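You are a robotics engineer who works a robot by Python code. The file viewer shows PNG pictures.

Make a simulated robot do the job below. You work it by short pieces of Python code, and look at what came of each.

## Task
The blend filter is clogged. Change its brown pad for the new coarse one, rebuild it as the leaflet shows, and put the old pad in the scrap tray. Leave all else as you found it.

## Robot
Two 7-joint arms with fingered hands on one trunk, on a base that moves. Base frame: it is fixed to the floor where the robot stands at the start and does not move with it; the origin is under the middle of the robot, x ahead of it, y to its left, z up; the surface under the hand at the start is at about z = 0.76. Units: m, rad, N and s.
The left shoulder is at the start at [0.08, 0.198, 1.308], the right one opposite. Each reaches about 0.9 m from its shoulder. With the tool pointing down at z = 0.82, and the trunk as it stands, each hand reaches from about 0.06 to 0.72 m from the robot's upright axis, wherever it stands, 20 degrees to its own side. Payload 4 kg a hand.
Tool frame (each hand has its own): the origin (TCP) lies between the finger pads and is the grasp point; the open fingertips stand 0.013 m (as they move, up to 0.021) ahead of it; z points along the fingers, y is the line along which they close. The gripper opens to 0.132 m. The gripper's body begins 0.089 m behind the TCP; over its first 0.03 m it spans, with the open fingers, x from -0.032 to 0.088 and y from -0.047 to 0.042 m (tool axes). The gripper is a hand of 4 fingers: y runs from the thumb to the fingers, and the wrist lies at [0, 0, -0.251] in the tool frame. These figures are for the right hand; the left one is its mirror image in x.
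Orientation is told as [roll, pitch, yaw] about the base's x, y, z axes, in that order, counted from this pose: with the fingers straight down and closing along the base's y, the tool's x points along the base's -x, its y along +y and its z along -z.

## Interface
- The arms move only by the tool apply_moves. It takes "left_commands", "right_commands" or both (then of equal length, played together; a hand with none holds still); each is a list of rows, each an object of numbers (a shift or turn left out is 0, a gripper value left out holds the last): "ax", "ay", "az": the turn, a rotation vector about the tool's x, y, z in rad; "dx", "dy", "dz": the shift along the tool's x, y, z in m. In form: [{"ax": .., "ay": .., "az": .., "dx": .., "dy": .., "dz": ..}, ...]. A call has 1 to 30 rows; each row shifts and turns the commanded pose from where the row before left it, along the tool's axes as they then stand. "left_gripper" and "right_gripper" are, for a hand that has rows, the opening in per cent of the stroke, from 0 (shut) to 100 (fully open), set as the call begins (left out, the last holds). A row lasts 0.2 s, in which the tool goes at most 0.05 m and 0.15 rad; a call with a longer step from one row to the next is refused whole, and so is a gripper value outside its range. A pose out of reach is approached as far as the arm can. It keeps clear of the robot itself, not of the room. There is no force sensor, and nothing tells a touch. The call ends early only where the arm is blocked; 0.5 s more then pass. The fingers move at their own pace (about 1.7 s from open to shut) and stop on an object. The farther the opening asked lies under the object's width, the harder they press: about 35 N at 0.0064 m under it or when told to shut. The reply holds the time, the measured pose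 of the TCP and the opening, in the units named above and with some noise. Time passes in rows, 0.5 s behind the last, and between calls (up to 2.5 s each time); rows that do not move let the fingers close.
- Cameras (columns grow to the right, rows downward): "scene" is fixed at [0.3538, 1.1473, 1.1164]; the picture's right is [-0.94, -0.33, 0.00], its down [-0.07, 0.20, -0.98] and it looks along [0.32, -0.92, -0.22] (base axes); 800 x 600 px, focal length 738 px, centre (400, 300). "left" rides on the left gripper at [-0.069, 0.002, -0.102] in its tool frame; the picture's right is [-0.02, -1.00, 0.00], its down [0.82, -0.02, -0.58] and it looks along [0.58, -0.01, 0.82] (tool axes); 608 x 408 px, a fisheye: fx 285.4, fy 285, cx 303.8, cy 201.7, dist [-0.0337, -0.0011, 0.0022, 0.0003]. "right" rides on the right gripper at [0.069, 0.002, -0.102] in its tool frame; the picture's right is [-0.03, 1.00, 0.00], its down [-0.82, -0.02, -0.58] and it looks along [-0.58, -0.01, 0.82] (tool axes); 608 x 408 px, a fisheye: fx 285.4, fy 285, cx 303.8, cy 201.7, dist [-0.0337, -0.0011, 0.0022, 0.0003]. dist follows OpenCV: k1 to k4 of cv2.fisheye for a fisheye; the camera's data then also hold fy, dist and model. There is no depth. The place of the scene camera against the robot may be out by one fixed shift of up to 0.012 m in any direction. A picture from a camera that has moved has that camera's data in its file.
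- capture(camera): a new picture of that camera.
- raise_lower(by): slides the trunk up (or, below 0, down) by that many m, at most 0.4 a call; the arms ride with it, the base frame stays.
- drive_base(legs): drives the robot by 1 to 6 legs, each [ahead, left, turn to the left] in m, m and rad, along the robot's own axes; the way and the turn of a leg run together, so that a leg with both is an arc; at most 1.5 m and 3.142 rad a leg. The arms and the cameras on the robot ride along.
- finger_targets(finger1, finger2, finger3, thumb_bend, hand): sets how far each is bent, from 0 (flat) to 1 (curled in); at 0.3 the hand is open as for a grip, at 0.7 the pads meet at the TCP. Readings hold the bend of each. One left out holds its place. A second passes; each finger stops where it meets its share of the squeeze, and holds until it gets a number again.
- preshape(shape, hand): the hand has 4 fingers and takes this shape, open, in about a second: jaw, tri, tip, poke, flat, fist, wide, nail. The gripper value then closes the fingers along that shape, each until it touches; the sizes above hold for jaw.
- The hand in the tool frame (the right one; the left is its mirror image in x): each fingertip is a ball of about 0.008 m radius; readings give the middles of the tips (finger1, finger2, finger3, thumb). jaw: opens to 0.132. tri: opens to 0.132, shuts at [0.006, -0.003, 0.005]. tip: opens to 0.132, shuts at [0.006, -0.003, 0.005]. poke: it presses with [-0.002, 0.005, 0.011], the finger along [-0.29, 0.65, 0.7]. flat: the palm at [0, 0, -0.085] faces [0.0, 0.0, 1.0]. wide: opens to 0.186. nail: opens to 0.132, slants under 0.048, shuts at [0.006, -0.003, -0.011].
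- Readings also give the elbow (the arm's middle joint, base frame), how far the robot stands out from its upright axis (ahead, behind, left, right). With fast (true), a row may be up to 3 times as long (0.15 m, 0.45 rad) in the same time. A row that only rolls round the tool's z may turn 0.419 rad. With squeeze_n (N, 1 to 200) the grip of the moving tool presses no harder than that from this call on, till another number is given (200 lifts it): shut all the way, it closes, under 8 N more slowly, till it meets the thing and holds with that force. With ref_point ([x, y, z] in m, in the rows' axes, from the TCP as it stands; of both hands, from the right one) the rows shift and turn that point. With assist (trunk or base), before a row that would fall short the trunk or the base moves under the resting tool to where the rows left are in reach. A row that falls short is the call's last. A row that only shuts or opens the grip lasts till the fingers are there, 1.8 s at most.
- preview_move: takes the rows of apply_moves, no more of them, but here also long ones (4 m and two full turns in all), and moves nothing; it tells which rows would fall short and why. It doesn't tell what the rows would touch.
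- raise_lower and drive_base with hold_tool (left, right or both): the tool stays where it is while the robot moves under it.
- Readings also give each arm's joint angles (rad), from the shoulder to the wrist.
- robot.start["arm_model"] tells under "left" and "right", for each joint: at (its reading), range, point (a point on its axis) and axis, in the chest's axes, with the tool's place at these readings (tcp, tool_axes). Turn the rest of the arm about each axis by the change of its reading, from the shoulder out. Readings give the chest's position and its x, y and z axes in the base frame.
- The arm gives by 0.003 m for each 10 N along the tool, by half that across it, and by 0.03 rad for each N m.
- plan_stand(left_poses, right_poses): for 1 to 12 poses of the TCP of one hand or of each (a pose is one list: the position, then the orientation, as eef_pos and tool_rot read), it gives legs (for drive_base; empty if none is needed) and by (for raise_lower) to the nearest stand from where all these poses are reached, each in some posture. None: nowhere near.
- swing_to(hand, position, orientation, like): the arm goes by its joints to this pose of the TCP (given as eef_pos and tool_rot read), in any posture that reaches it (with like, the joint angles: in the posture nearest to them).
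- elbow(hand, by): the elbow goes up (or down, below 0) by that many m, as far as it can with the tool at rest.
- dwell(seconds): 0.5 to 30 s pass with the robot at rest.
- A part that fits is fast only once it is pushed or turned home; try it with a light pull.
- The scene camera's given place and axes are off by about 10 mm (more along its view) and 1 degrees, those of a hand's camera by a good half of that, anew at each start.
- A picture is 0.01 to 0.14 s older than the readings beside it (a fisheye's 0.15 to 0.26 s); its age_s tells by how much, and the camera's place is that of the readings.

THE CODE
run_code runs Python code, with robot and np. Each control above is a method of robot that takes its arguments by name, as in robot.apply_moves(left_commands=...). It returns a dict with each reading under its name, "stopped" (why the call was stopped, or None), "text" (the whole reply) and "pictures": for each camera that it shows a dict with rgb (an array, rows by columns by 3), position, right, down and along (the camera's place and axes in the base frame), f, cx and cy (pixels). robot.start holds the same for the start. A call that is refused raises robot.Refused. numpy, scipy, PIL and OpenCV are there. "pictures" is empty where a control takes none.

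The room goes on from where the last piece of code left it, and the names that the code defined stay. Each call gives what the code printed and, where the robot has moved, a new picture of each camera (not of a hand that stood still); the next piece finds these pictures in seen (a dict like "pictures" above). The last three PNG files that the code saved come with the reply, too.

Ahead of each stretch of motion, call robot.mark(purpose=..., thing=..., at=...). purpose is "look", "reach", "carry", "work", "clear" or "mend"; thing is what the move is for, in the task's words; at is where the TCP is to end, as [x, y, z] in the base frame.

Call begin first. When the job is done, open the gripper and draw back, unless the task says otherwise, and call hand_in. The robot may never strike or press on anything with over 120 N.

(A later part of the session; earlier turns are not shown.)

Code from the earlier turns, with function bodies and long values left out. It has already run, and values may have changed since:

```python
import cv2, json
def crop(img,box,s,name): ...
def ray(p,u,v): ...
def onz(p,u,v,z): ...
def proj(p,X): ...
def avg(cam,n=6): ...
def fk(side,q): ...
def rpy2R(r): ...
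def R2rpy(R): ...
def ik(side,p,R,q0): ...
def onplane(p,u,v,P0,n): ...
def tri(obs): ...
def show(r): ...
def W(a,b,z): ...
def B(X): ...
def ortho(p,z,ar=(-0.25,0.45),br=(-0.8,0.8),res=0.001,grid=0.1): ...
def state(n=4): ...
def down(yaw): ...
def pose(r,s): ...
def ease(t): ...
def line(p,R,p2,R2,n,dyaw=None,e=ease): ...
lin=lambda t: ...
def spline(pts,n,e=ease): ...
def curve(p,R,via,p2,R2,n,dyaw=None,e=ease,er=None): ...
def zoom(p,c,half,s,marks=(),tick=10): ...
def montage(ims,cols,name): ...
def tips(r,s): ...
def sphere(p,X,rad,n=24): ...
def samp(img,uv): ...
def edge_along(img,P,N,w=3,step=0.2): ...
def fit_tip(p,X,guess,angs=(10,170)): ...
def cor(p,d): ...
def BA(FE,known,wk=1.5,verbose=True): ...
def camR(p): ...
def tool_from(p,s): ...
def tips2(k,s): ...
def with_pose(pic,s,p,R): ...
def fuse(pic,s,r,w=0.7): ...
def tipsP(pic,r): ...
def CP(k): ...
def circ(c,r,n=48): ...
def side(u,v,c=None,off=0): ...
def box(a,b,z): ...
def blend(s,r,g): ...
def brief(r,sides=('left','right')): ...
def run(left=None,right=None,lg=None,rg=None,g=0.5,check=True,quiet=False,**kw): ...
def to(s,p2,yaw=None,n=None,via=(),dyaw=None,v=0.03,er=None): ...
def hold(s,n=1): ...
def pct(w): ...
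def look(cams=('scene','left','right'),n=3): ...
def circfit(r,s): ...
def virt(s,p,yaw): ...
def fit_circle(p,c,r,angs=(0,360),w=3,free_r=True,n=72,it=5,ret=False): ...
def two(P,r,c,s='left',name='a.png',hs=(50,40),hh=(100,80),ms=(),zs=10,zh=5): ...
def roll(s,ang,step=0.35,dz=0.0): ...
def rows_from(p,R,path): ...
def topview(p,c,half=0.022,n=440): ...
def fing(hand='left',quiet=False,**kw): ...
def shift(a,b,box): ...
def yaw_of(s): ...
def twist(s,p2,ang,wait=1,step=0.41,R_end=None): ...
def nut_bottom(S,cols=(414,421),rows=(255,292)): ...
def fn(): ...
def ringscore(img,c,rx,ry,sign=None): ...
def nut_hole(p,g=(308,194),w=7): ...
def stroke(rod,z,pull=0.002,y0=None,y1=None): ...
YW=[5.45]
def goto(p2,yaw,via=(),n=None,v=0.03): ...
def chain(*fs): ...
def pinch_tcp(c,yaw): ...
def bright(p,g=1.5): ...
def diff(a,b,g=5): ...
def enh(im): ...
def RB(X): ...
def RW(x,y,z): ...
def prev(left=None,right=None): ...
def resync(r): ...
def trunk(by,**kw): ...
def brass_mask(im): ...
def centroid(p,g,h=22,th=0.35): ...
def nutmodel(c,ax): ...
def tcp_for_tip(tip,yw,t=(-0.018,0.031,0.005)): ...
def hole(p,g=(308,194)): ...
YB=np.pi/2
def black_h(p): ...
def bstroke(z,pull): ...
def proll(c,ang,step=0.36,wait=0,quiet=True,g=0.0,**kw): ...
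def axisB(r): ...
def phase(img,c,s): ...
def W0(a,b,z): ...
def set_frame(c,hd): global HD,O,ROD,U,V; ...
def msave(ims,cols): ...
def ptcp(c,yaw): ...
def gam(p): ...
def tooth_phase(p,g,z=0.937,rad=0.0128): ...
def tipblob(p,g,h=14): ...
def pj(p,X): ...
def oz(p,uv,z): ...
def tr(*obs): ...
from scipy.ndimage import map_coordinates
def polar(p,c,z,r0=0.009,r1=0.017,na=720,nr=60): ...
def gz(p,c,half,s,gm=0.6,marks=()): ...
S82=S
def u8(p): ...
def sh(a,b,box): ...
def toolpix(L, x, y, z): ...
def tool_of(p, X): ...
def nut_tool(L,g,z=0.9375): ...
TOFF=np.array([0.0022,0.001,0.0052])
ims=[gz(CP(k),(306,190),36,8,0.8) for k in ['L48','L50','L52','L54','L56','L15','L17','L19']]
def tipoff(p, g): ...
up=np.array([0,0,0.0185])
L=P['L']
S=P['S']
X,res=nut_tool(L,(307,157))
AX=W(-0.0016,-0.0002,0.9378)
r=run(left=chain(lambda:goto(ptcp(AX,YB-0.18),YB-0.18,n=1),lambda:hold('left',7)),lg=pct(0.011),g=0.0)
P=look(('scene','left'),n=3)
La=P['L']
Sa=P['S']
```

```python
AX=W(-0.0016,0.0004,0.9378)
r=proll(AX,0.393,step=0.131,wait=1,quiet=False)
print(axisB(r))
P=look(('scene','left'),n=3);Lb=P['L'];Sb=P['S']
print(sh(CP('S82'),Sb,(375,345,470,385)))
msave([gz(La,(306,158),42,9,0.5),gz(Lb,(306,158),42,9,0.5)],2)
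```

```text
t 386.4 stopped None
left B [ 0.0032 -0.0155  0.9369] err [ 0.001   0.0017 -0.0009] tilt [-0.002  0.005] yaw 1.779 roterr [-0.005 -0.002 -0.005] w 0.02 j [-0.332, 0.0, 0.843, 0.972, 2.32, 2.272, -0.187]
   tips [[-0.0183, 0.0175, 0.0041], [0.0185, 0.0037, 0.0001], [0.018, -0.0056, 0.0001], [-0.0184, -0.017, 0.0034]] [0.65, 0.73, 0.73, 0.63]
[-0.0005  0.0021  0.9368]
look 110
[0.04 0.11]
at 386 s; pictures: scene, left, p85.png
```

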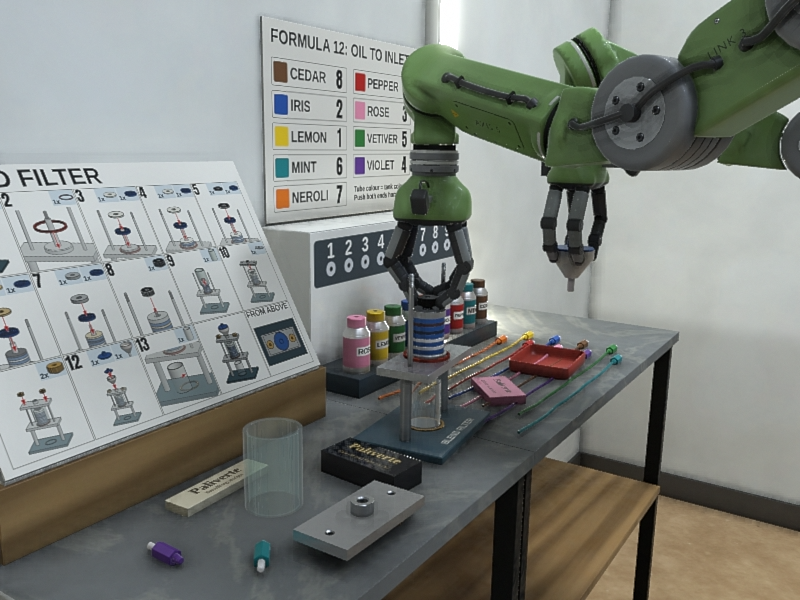

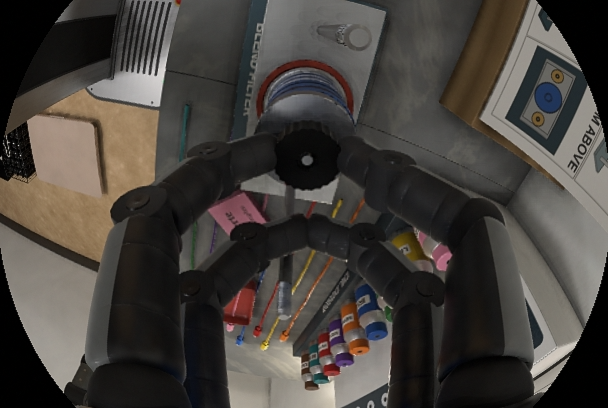

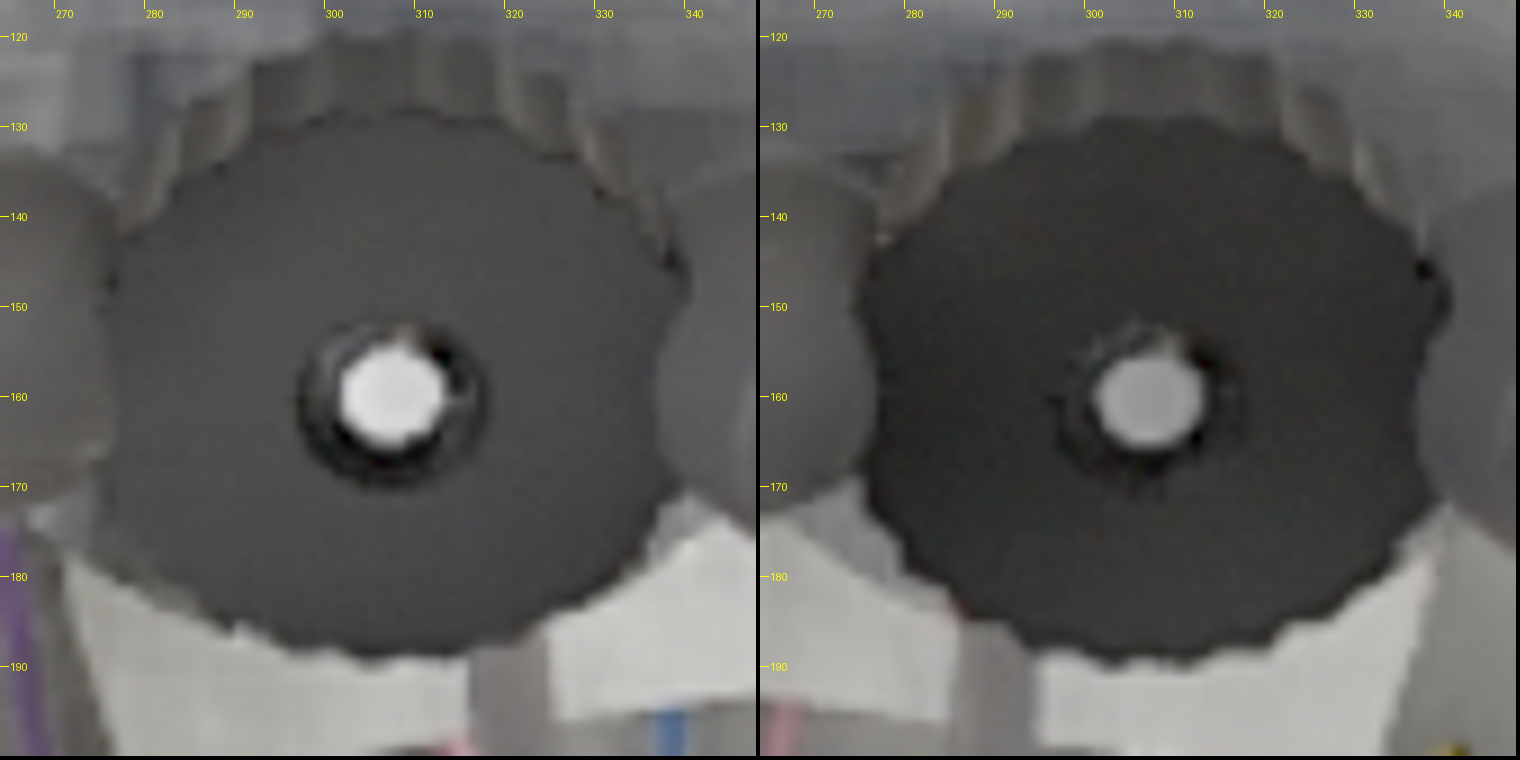

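```python
robot.mark(purpose="work", thing="black nut", at=[float(v) for v in ptcp(AX,YB+1.13)])
r=fing(finger2=0.3,finger3=0.3)
print(axisB(r))
P=look(('scene','left'),n=2);La=P['L'];Sa=P['S']
print(sh(CP('S82'),Sa,(375,345,470,385)))
msave([gz(Lb,(306,158),42,9,0.5),gz(La,(306,158),42,9,0.5)],2)
```

```text
t 387.6 stopped None
left B [ 0.0032 -0.0155  0.9368] err [ 0.001   0.0017 -0.001 ] tilt [-0.002  0.003] yaw 1.779 roterr [-0.003 -0.002 -0.005] w 0.019 j [-0.332, 0.0, 0.843, 0.97, 2.32, 2.274, -0.187]
   tips [[-0.0183, 0.0175, 0.0041], [0.0177, 0.0609, 0.0068], [0.0191, -0.0626, 0.0066], [-0.0184, -0.017, 0.0034]] [0.65, 0.38, 0.37, 0.63]
[-0.0005  0.0021  0.9367]
look 111
[0.04 0.11]
at 388 s; pictures: scene, p86.png
```

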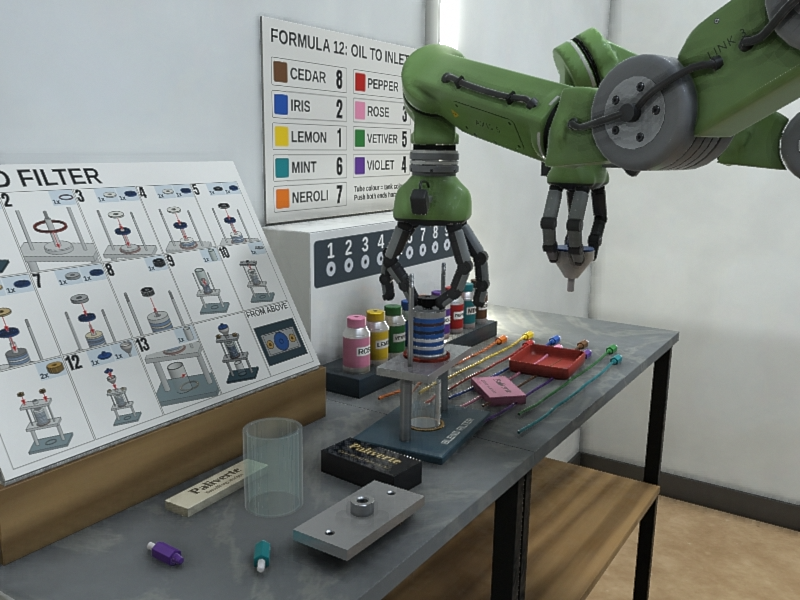

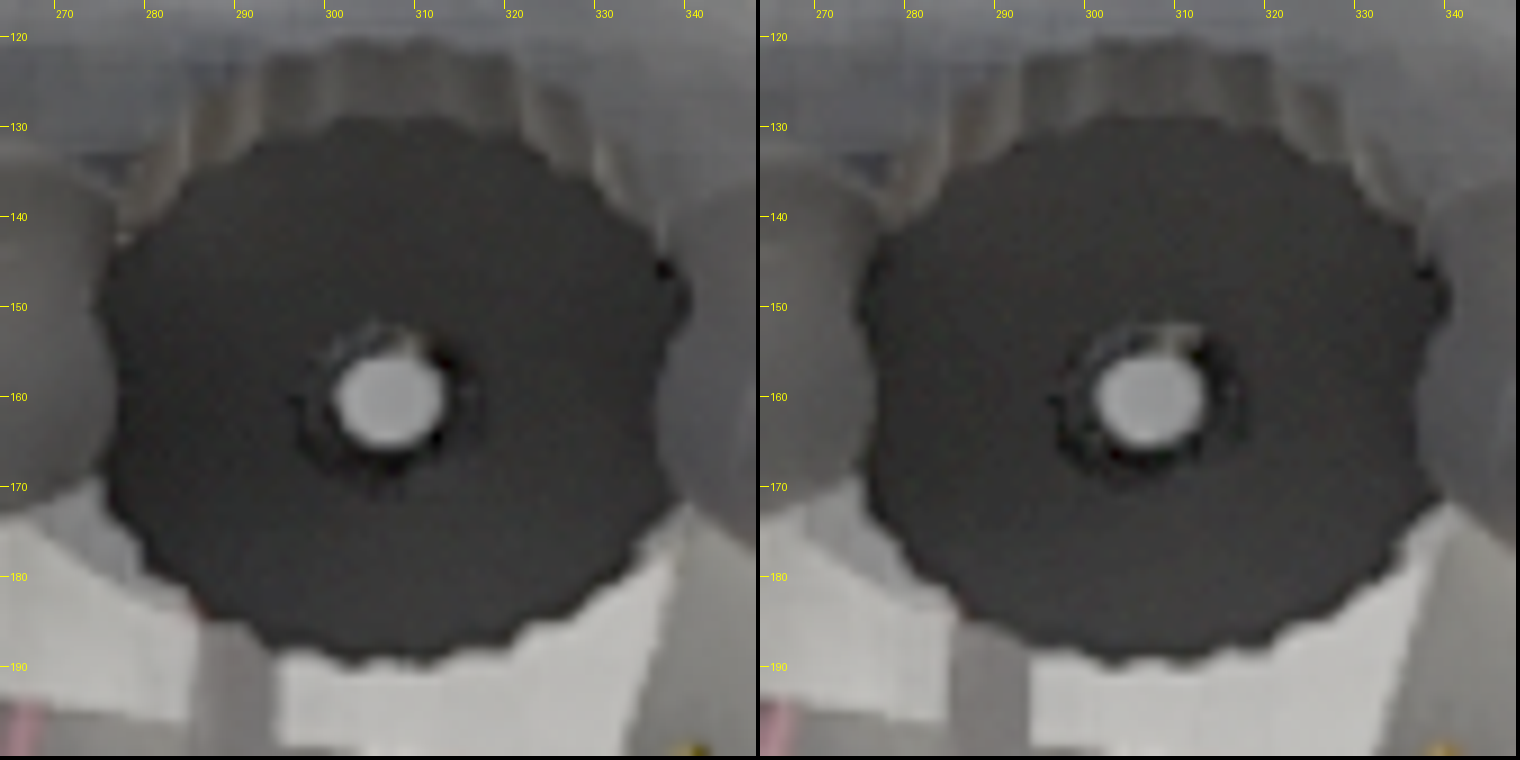

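```python
AX=W(-0.0012,0.0008,0.9378)
r=proll(AX,0.916,step=0.148,wait=1,quiet=False)
print(axisB(r),YW)
P=look(('scene','left'),n=3);Lb=P['L'];Sb=P['S']
print(sh(CP('S82'),Sb,(375,345,470,385)))
msave([gz(La,(306,158),42,9,0.5),gz(Lb,(306,158),42,9,0.5)],2)
```

```text
t 390.2 stopped None
left B [ 0.0145 -0.0062  0.9371] err [-0.0005  0.0007 -0.0007] tilt [0.003 0.003] yaw 2.699 roterr [-0.004 -0.001 -0.001] w 0.019 j [-0.298, 0.084, 0.696, 1.066, 2.285, 2.328, 0.667]
   tips [[-0.0183, 0.0175, 0.0041], [0.0182, 0.0619, 0.0063], [0.0178, -0.0634, 0.0065], [-0.0188, -0.0168, 0.0031]] [0.65, 0.37, 0.36, 0.63]
[-0.0017  0.0015  0.937 ] [2.6997963267948966]
look 112
[0.03 0.1 ]
at 390 s; pictures: scene, left, p87.png
```

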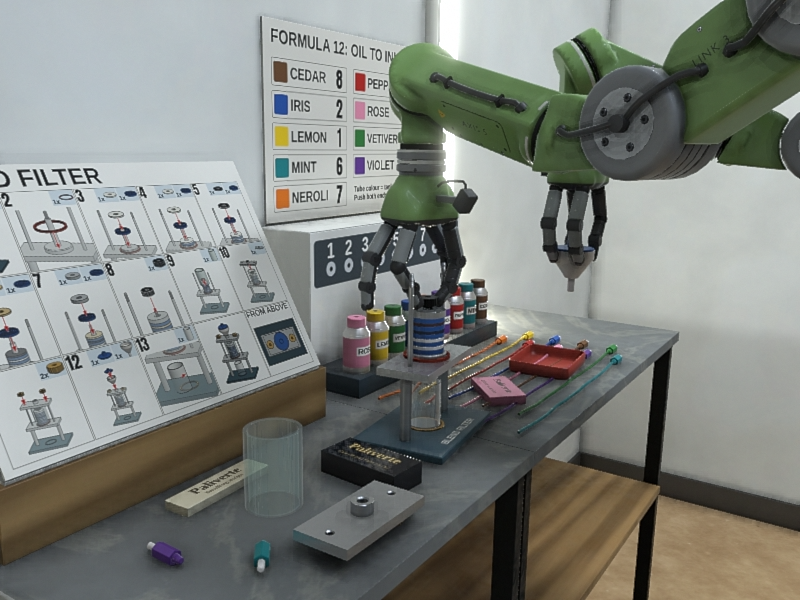

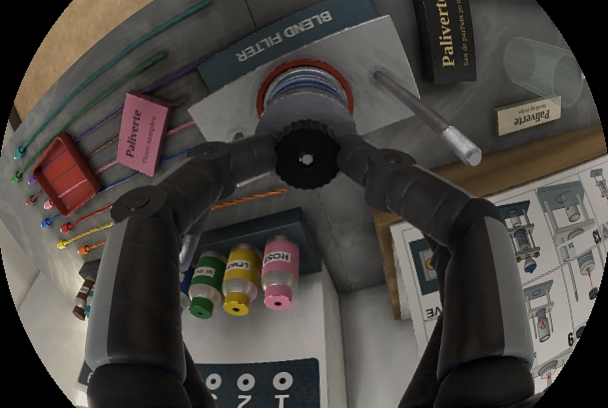

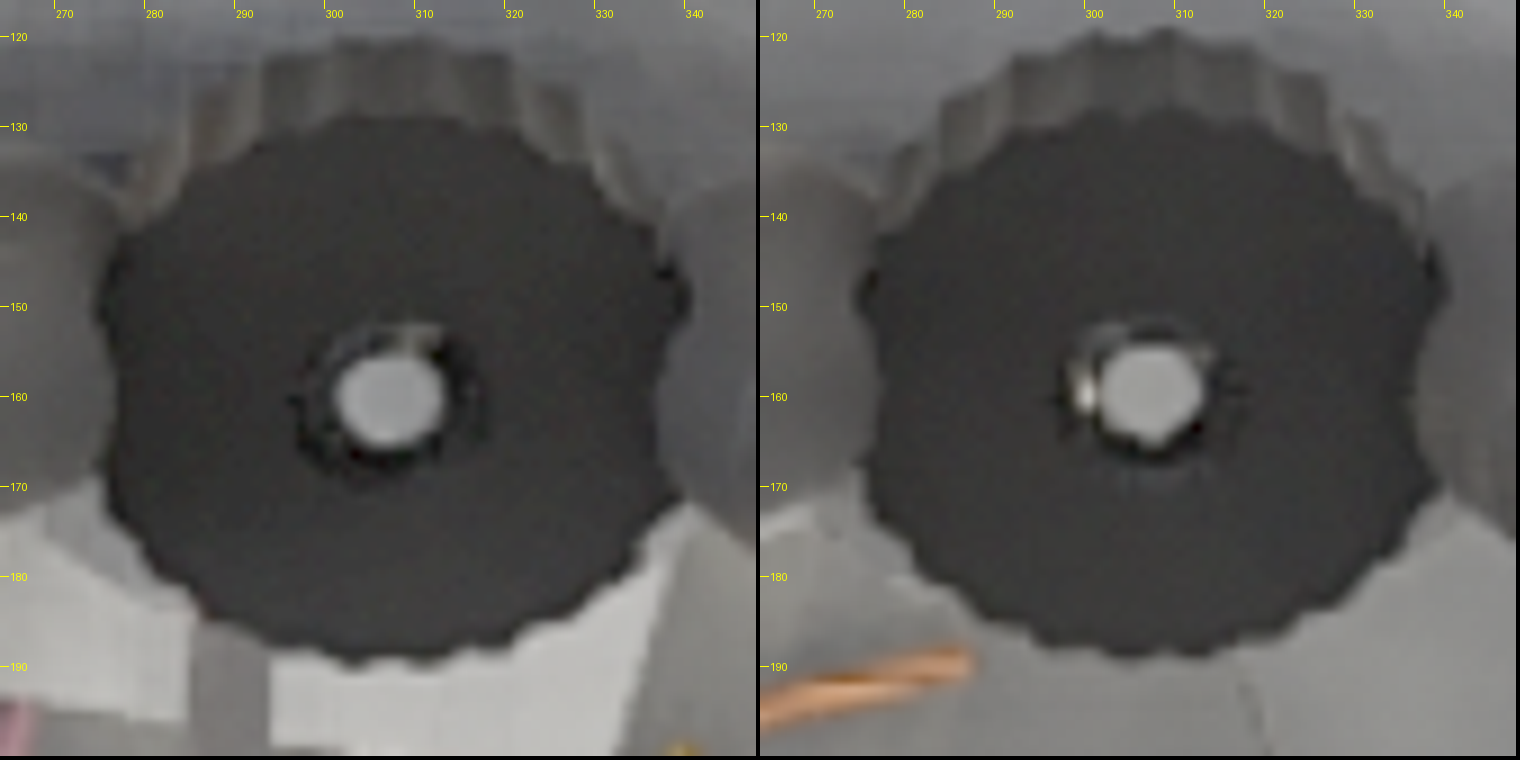

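```python
BT=[1.3]   # angle unscrewed so far
def knurl_shift(a,b):
    # shift in teeth of the near-side knurl in the hand camera between two pictures of the pinched nut
    ph=[]
    for p in (a,b):
        img=np.asarray(p['rgb'],float).mean(2)
        sub=cv2.GaussianBlur(img,(0,0),2.0)[145:175,295:320]
        # spindle tip = brightest blob
        v,u=np.unravel_index(np.argmax(sub),sub.shape); w=np.clip(sub-0.6*sub.max(),0,None)
        vv,uu=np.mgrid[:sub.shape[0],:sub.shape[1]]; g=((w*uu).sum()/w.sum()+295,(w*vv).sum()/w.sum()+145)
        th=np.linspace(-0.75,0.75,120)
        prof=np.mean([map_coordinates(img,[g[1]-dv-32*np.cos(th)*0.92,g[0]+34*np.sin(th)],order=1) for dv in (3.5,5,6.5)],0)
        prof=prof-np.polyval(np.polyfit(th,prof,4),th)
        ph.append((g,np.angle(np.sum(prof*np.exp(-1j*24*th)*(th<-0.15))),np.angle(np.sum(prof*np.exp(-1j*24*th)*(th>0.15)))))
    d=[((ph[1][i]-ph[0][i]+np.pi)%(2*np.pi)-np.pi)/(2*np.pi) for i in (1,2)]
    return np.round(d,2),np.round(ph[0][0],1),np.round(ph[1][0],1)
print(knurl_shift(La,Lb))
def bcycle(sgn=1,ang=2.225,dz=None,pics=True,f1=0.70,th=0.69,pull=0.0005):
    z=0.9378+BT[0]/(2*np.pi)*0.0008
    c=W(-0.0010,0.0006,z)
    robot.mark(purpose="work", thing="black nut", at=[float(v) for v in ptcp(c,YW[0])])
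    fing(finger1=0.60,thumb_bend=0.60,quiet=True)
    r=proll(c,-sgn*ang,step=0.28,fast=True)
    r=fing(finger1=f1,thumb_bend=th,quiet=True); t0_=r['left_fingertips']; a0=axisB(r)
    A=look(('left',),n=1)['L'] if pics else None
    r=proll(c+np.array([0,0,pull]),sgn*ang,step=0.149)
    BT[0]+=sgn*ang
    P=look(('scene','left'),n=2)
    print('t',r['t'],'turns',round(BT[0]/6.283,2),a0,axisB(r),'tips',t0_[0][1:],t0_[3][1:],r['left_fingertips'][0][1:],r['left_fingertips'][3][1:],'stand',sh(CP('S82'),P['S'],(375,345,470,385)),knurl_shift(A,P['L']))
    return A,P['L'],P['S']
A,Bp,S=bcycle()
msave([gz(A,(306,158),42,9,0.5),gz(Bp,(306,158),42,9,0.5)],2)
```

```text
(array([0.19, 0.18]), array([306.6, 159.8]), array([306.5, 158.8]))
look 113
look 114
t 399.3 turns 0.56 [ 0.0012 -0.0034  0.9424] [0.0003 0.0027 0.9408] tips [0.0236, 0.01] [-0.0119, 0.0075] [0.0183, 0.0089] [-0.0115, 0.006] stand [0.03 0.11] (array([-0.08, -0.13]), array([297.5, 155.1]), array([300.1, 151.7]))
at 399 s; pictures: scene, right, left, p88.png
```

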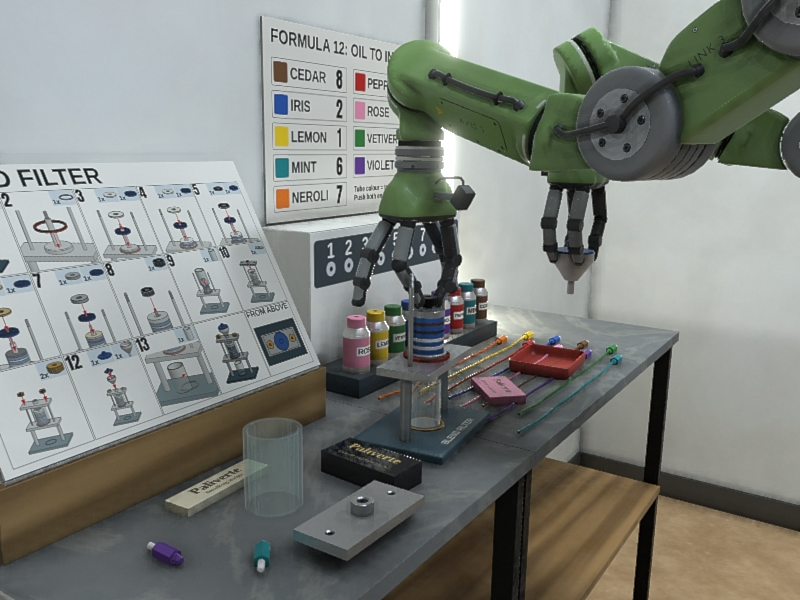

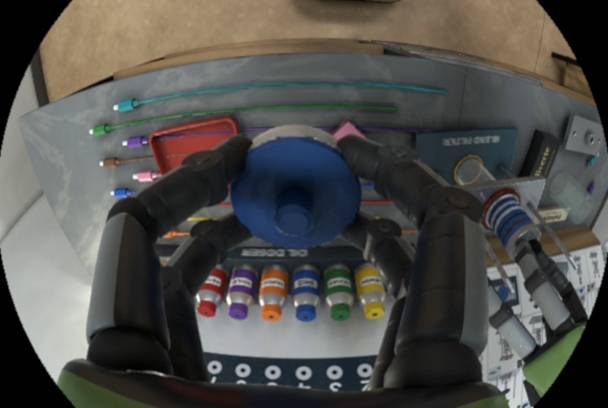

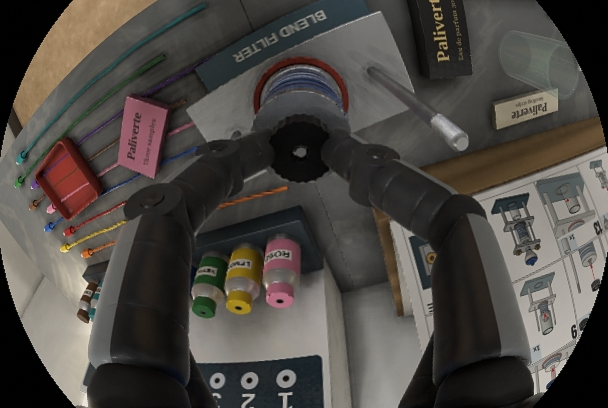

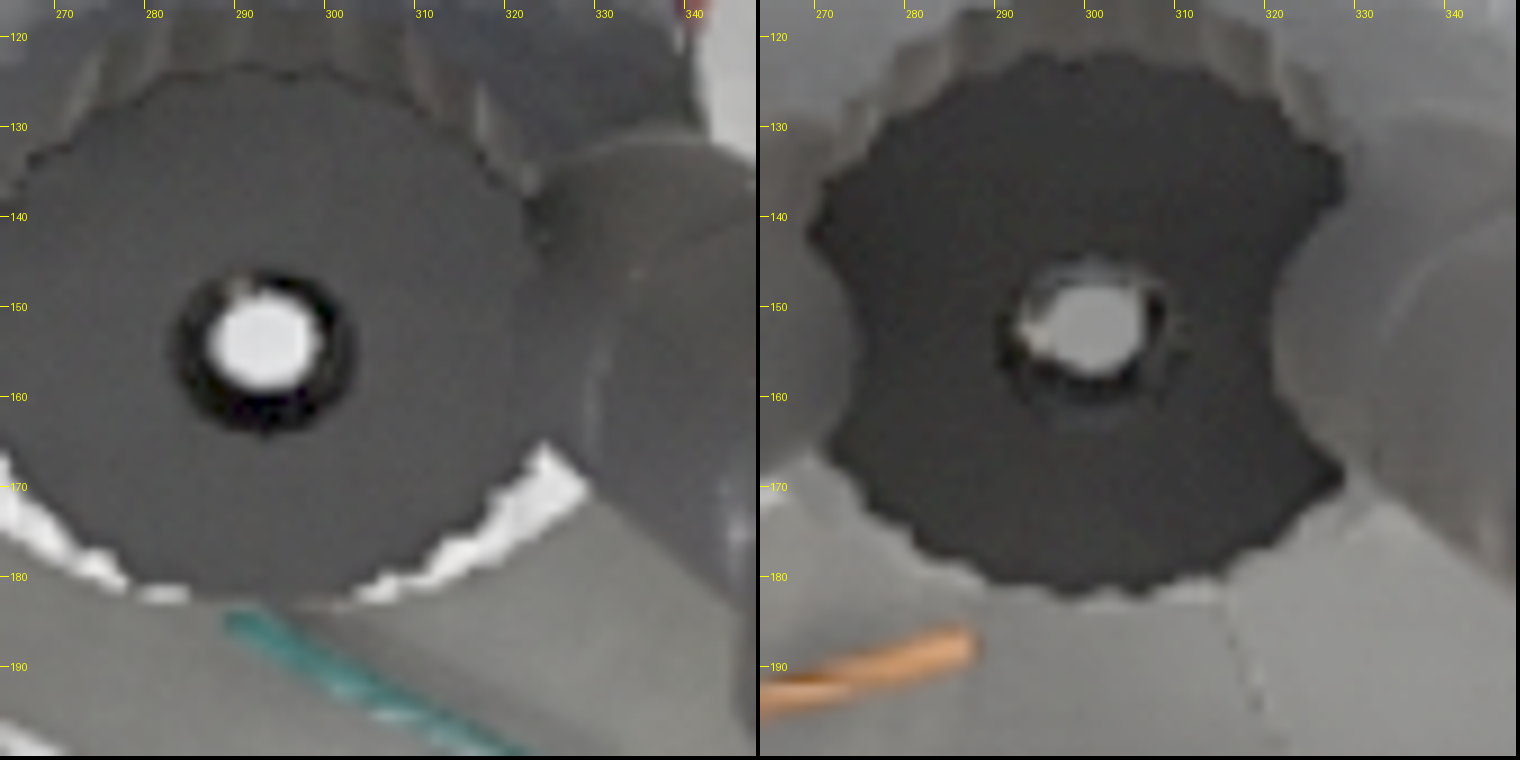

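```python
def tip_px(p,box=(140,178,282,328)):
    img=np.asarray(p['rgb'],float).mean(2)
    sub=cv2.GaussianBlur(img,(0,0),2.0)[box[0]:box[1],box[2]:box[3]]
    w=np.clip(sub-0.7*sub.max(),0,None)
    vv,uu=np.mgrid[:sub.shape[0],:sub.shape[1]]
    return np.array([(w*uu).sum()/w.sum()+box[2],(w*vv).sum()/w.sum()+box[0]])
def knurl_shift(a,b):
    ph=[]
    for p in (a,b):
        img=np.asarray(p['rgb'],float).mean(2); g=tip_px(p)
        th=np.linspace(-0.75,0.75,120)
        prof=np.mean([map_coordinates(img,[g[1]-dv-32*np.cos(th)*0.92,g[0]+34*np.sin(th)],order=1) for dv in (3.5,5,6.5)],0)
        prof=prof-np.polyval(np.polyfit(th,prof,4),th)
        ph.append((g,np.angle(np.sum(prof*np.exp(-1j*24*th)*(th<-0.15))),np.angle(np.sum(prof*np.exp(-1j*24*th)*(th>0.15)))))
    d=[((ph[1][i]-ph[0][i]+np.pi)%(2*np.pi)-np.pi)/(2*np.pi) for i in (1,2)]
    return np.round(d,2),np.round(ph[0][0],1),np.round(ph[1][0],1)
def bcycle(sgn=1,ang=2.225,f1=0.68,th=0.65,pull=0.0005,z0=0.9395,c0=(-0.0010,0.0006)):
    z=z0+BT[0]/(2*np.pi)*0.0008
    c=W(c0[0],c0[1],z)
    robot.mark(purpose="work", thing="black nut", at=[float(v) for v in ptcp(c,YW[0])])
    fing(finger1=0.60,thumb_bend=0.60,quiet=True)
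    r=proll(c,-sgn*ang,step=0.28,fast=True); ar=axisB(r)
    r=fing(finger1=f1,thumb_bend=th,quiet=True); t0_=r['left_fingertips']; a0=axisB(r)
    A=look(('left',),n=1)['L']
    r=proll(c+np.array([0,0,pull]),sgn*ang,step=0.149)
    BT[0]+=sgn*ang
    P=look(('scene','left'),n=2)
    st=sh(CP('S82'),P['S'],(375,345,470,385))
    print('t',r['t'],'turns',round(BT[0]/6.283,2),ar,a0,axisB(r),'\n  tips',t0_[0][1:],t0_[3][1:],r['left_fingertips'][0][1:],r['left_fingertips'][3][1:],'stand',st,knurl_shift(A,P['L']))
    return A,P['L'],P['S'],st
A,Bp,S,st=bcycle()
msave([gz(A,(306,158),42,9,0.5),gz(Bp,(306,158),42,9,0.5)],2)
```

```text
look 115
look 116
t 407.5 turns 0.92 [-0.0012  0.0004  0.9381] [0.0006 0.0009 0.9409] [-0.0024  0.0015  0.94  ] 
  tips [0.0189, 0.0078] [-0.0164, 0.0063] [0.0189, 0.0078] [-0.0164, 0.0063] stand [0.02 0.12] (array([-0.09, -0.13]), array([306.9, 156.6]), array([305.6, 155.7]))
at 407 s; pictures: scene, left, p89.png
```

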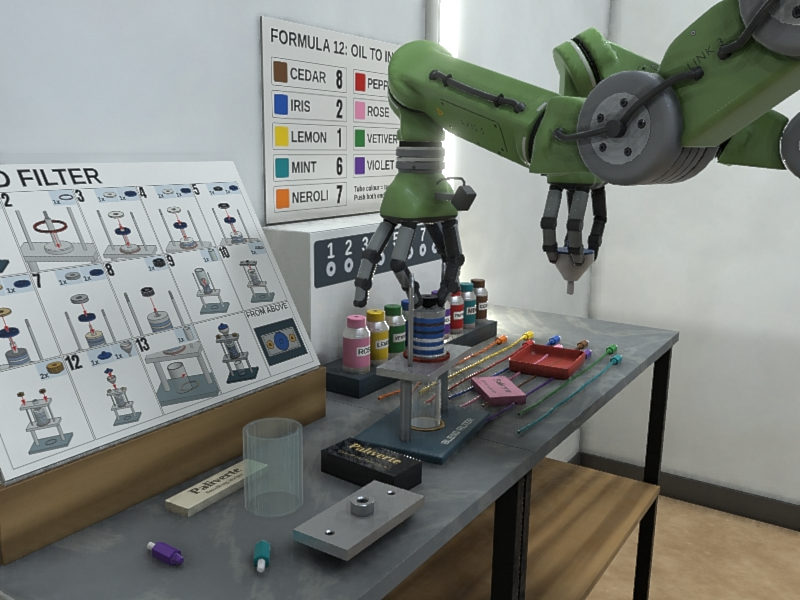

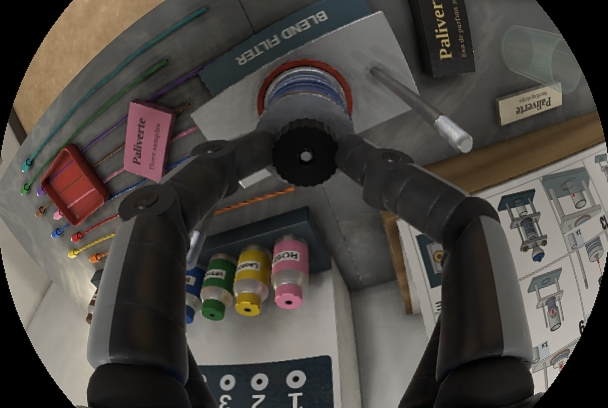

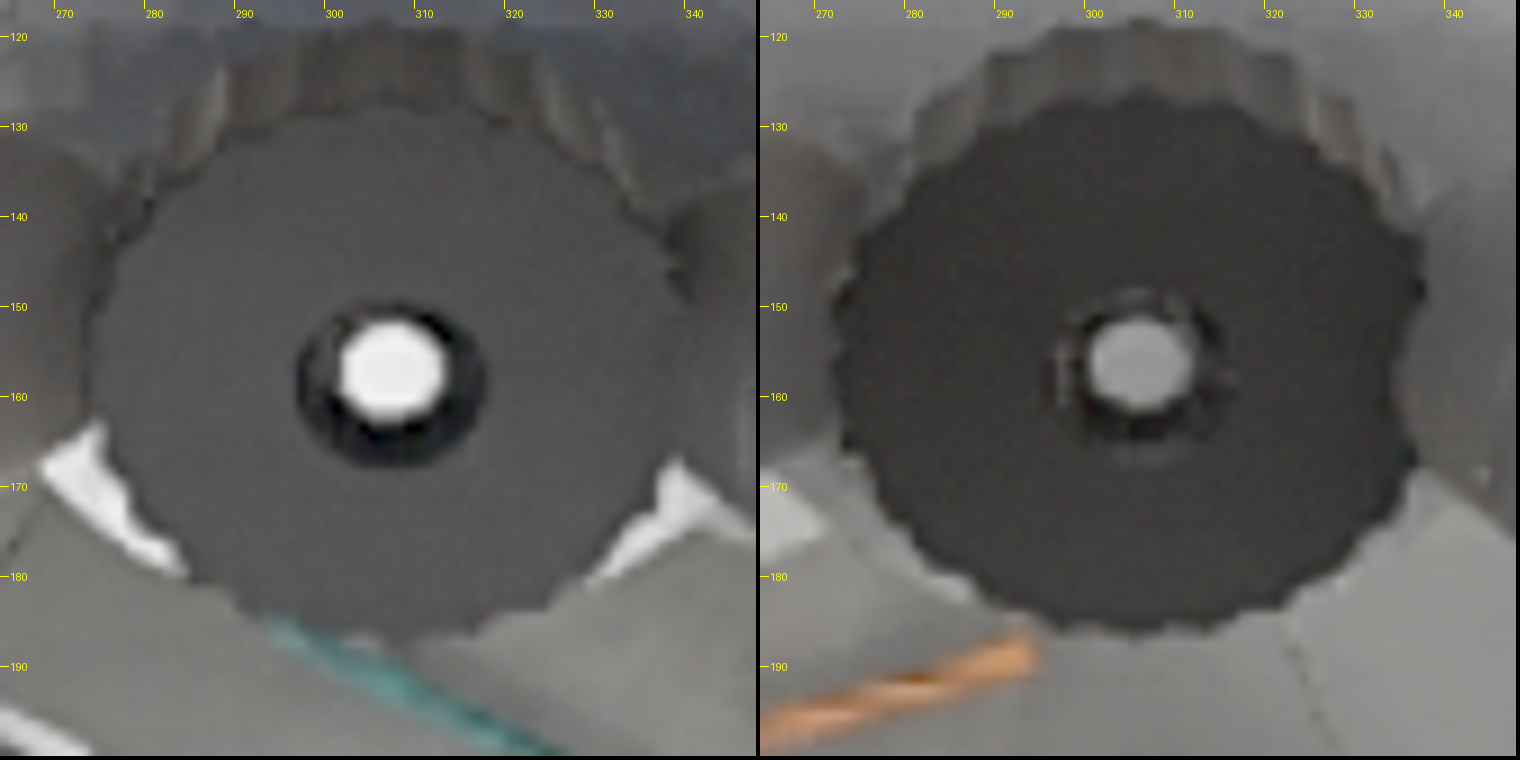

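```python
ims=[]
for i in range(6):
    A,Bp,S,st=bcycle(z0=0.9402)
    ims.append(gz(A,(306,158),42,5,0.5))
    ks=knurl_shift(A,Bp)[0]
    if np.abs(st-[0.03,0.11]).max()>0.4 or np.abs(ks).mean()>0.33: print('check'); break
msave(ims+[gz(S,(428,305),26,8,0.8)],4)
```

```text
look 117
look 118
t 415.4 turns 1.27 [-0.0014  0.0012  0.9406] [-0.0009 -0.0002  0.9403] [-0.0013  0.0016  0.9419] 
  tips [0.0185, 0.0078] [-0.0167, 0.0058] [0.0185, 0.0078] [-0.016, 0.0051] stand [0.02 0.12] (array([0.25, 0.04]), array([307.7, 152.9]), array([305.7, 155.1]))
look 119
look 120
t 423.4 turns 1.62 [-0.0006  0.001   0.9417] [0.0002 0.0002 0.9428] [-0.0023  0.0033  0.9426] 
  tips [0.0191, 0.0078] [-0.0169, 0.0064] [0.0202, 0.009] [-0.0161, 0.0048] stand [0.03 0.12] (array([-0.45,  0.36]), array([306.2, 153.4]), array([308.5, 159. ]))
check
at 423 s; pictures: scene, p90.png
```

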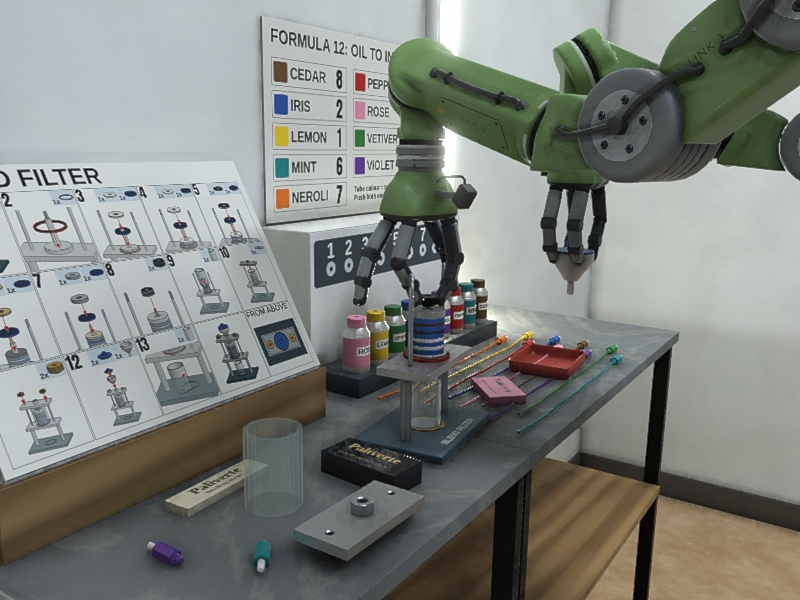

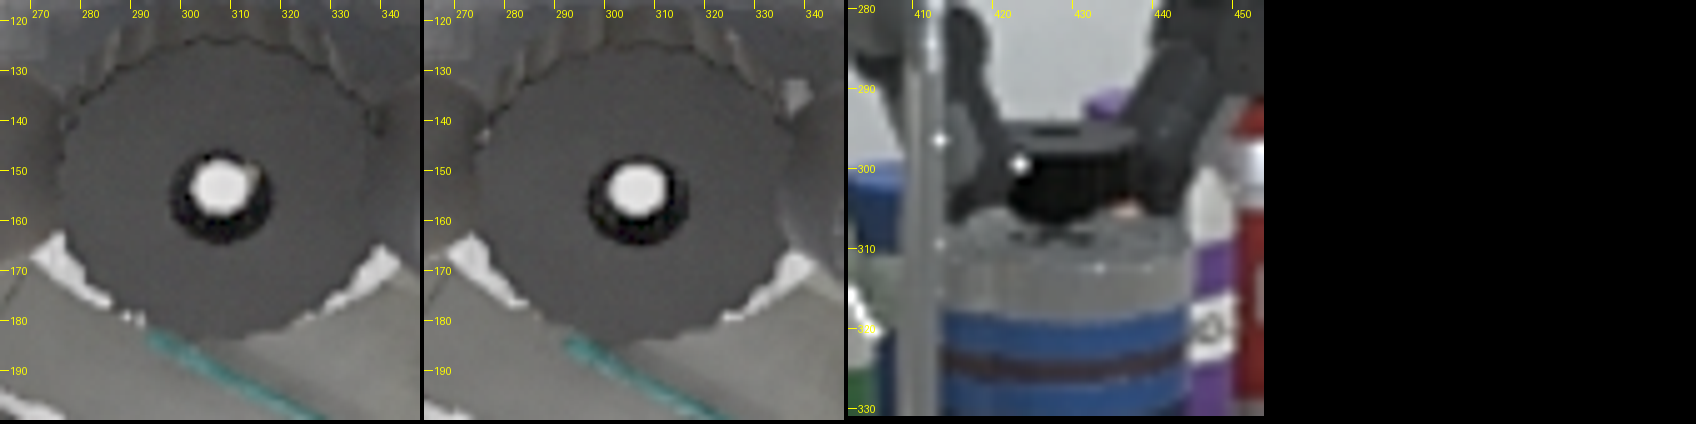

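```python
P=look(('scene','left'),n=4)
msave([gz(A,(306,158),42,7,0.5),gz(Bp,(306,158),42,7,0.5),gz(P['L'],(306,158),42,7,0.5),gz(S82,(428,305),21,14,0.8),gz(CP('S116'),(428,305),21,14,0.8),gz(P['S'],(428,305),21,14,0.8)],3)
```

```text
look 121
at 423 s; pictures: p91.png
```

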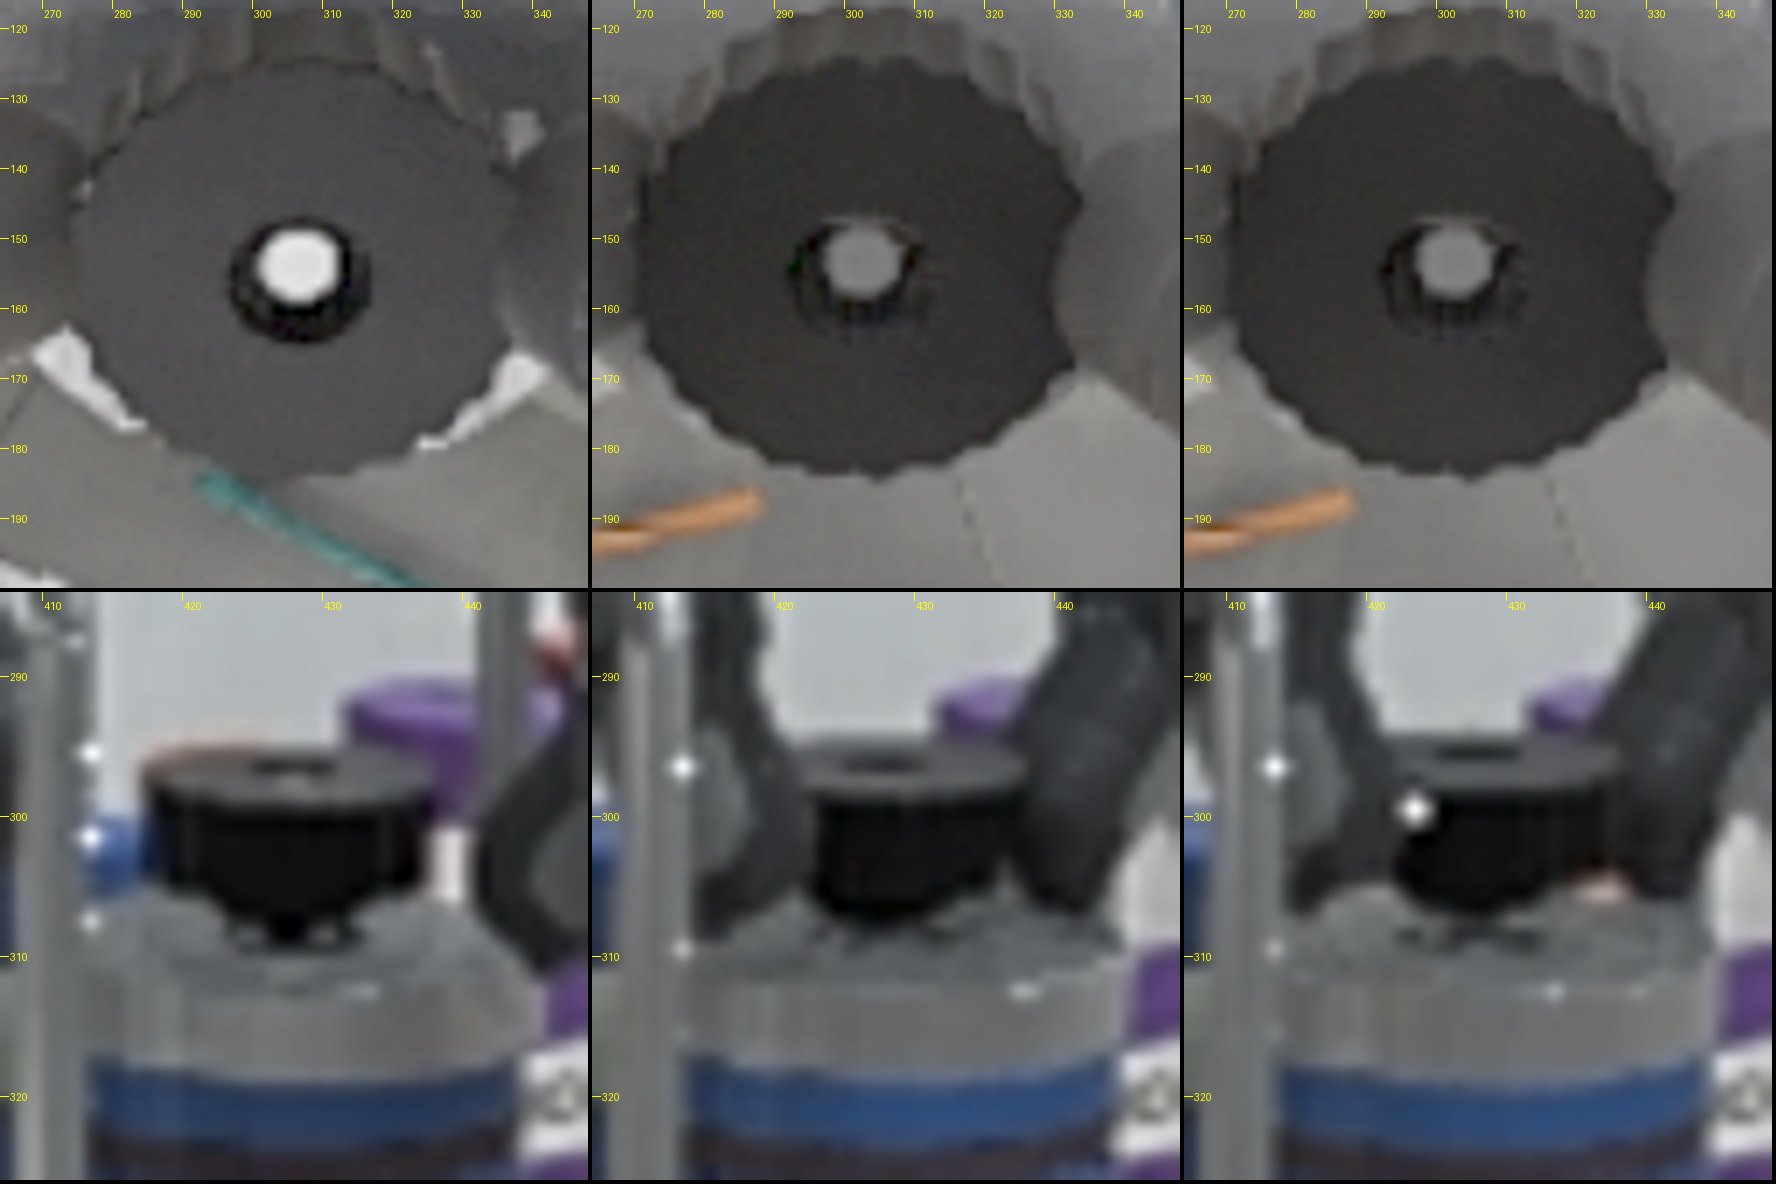

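```python
tip_px.__defaults__=((143,168,294,318),)
def black_row(S):
    img=np.asarray(S['rgb'],float).mean(2)[280:308,425:433].mean(1)
    # lower edge of the grey top face against the black side
    k=np.where(img<25)[0]; k=k[0]
    while img[k+1]>25 or img[k+2]>25: 
        k=k+1+np.where(img[k+1:]<25)[0][0]
    top=img[k-3:k].max(); lo=img[k+1:k+3].mean()
    f=np.clip((img[k-2:k+2]-lo)/(top-lo),0,1)
    return 280+k-2+f.sum()-0.5
for k in ['S82','S108','S112','S114','S116','S118','S120']: print(k,round(black_row(CP(k)),2))
ROW0=black_row(S82)
for i in range(5):
    A,Bp,S,st=bcycle(z0=0.9398,pull=0.0012)
    rise=(ROW0-black_row(S))*1.27
    print('  rise',round(rise,2),'by turns',round(BT[0]/6.283*0.8,2))
    if np.abs(st-[0.03,0.11]).max()>0.4: print('check'); break
msave([gz(A,(306,158),42,7,0.5),gz(Bp,(306,158),42,7,0.5),gz(S,(428,305),21,14,0.8)],3)
```

```text
S82 298.78
S108 298.67
S112 298.67
S114 298.55
S116 298.04
S118 297.8
S120 297.73
look 122
look 123
t 431.8 turns 1.98 [-0.0012  0.0012  0.9402] [0.0002 0.0007 0.9418] [-0.0012  0.0021  0.9415] 
  tips [0.0194, 0.0074] [-0.0169, 0.0063] [0.0194, 0.0074] [-0.0169, 0.0063] stand [0.03 0.12] (array([-0.3 , -0.45]), array([306.6, 154.8]), array([304.6, 153. ]))
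  rise 1.84 by turns 1.58
look 124
look 125
t 439.8 turns 2.33 [-0.001   0.0004  0.9417] [0.0002 0.0002 0.9429] [-0.0019  0.0015  0.9442] 
  tips [0.0186, 0.0076] [-0.017, 0.0061] [0.0186, 0.0076] [-0.0168, 0.005] stand [0.03 0.12] (array([ 0.1 , -0.13]), array([306.9, 154.8]), array([305.3, 154.5]))
  rise 2.29 by turns 1.87
look 126
look 127
t 448.0 turns 2.69 [-0.0011  0.0006  0.9431] [0.0012 0.0007 0.9437] [-0.0023  0.0033  0.9439] 
  tips [0.0189, 0.0079] [-0.0162, 0.0048] [0.0189, 0.0079] [-0.0162, 0.0048] stand [0.04 0.12] (array([-0.1 , -0.32]), array([304.5, 153.3]), array([303.8, 153.6]))
  rise 2.55 by turns 2.15
look 128
look 129
t 455.8 turns 3.04 [-0.0003  0.0015  0.9429] [-0.      0.0013  0.9432] [-0.0011  0.0025  0.9434] 
  tips [0.0177, 0.0079] [-0.0176, 0.005] [0.0185, 0.0086] [-0.0169, 0.0055] stand [0.04 0.12] (array([ 0.03, -0.17]), array([307.2, 152.6]), array([305.2, 151.8]))
  rise 2.73 by turns 2.43
look 130
look 131
t 463.7 turns 3.39 [-0.0006  0.0012  0.9417] [ 0.0001 -0.      0.9444] [-0.0013  0.0019  0.9445] 
  tips [0.0187, 0.0074] [-0.0168, 0.0061] [0.0187, 0.0074] [-0.0165, 0.0059] stand [0.03 0.12] (array([-0.03, -0.29]), array([307.1, 151.5]), array([304.4, 151. ]))
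  rise 3.41 by turns 2.72
at 464 s; pictures: scene, p92.png
```

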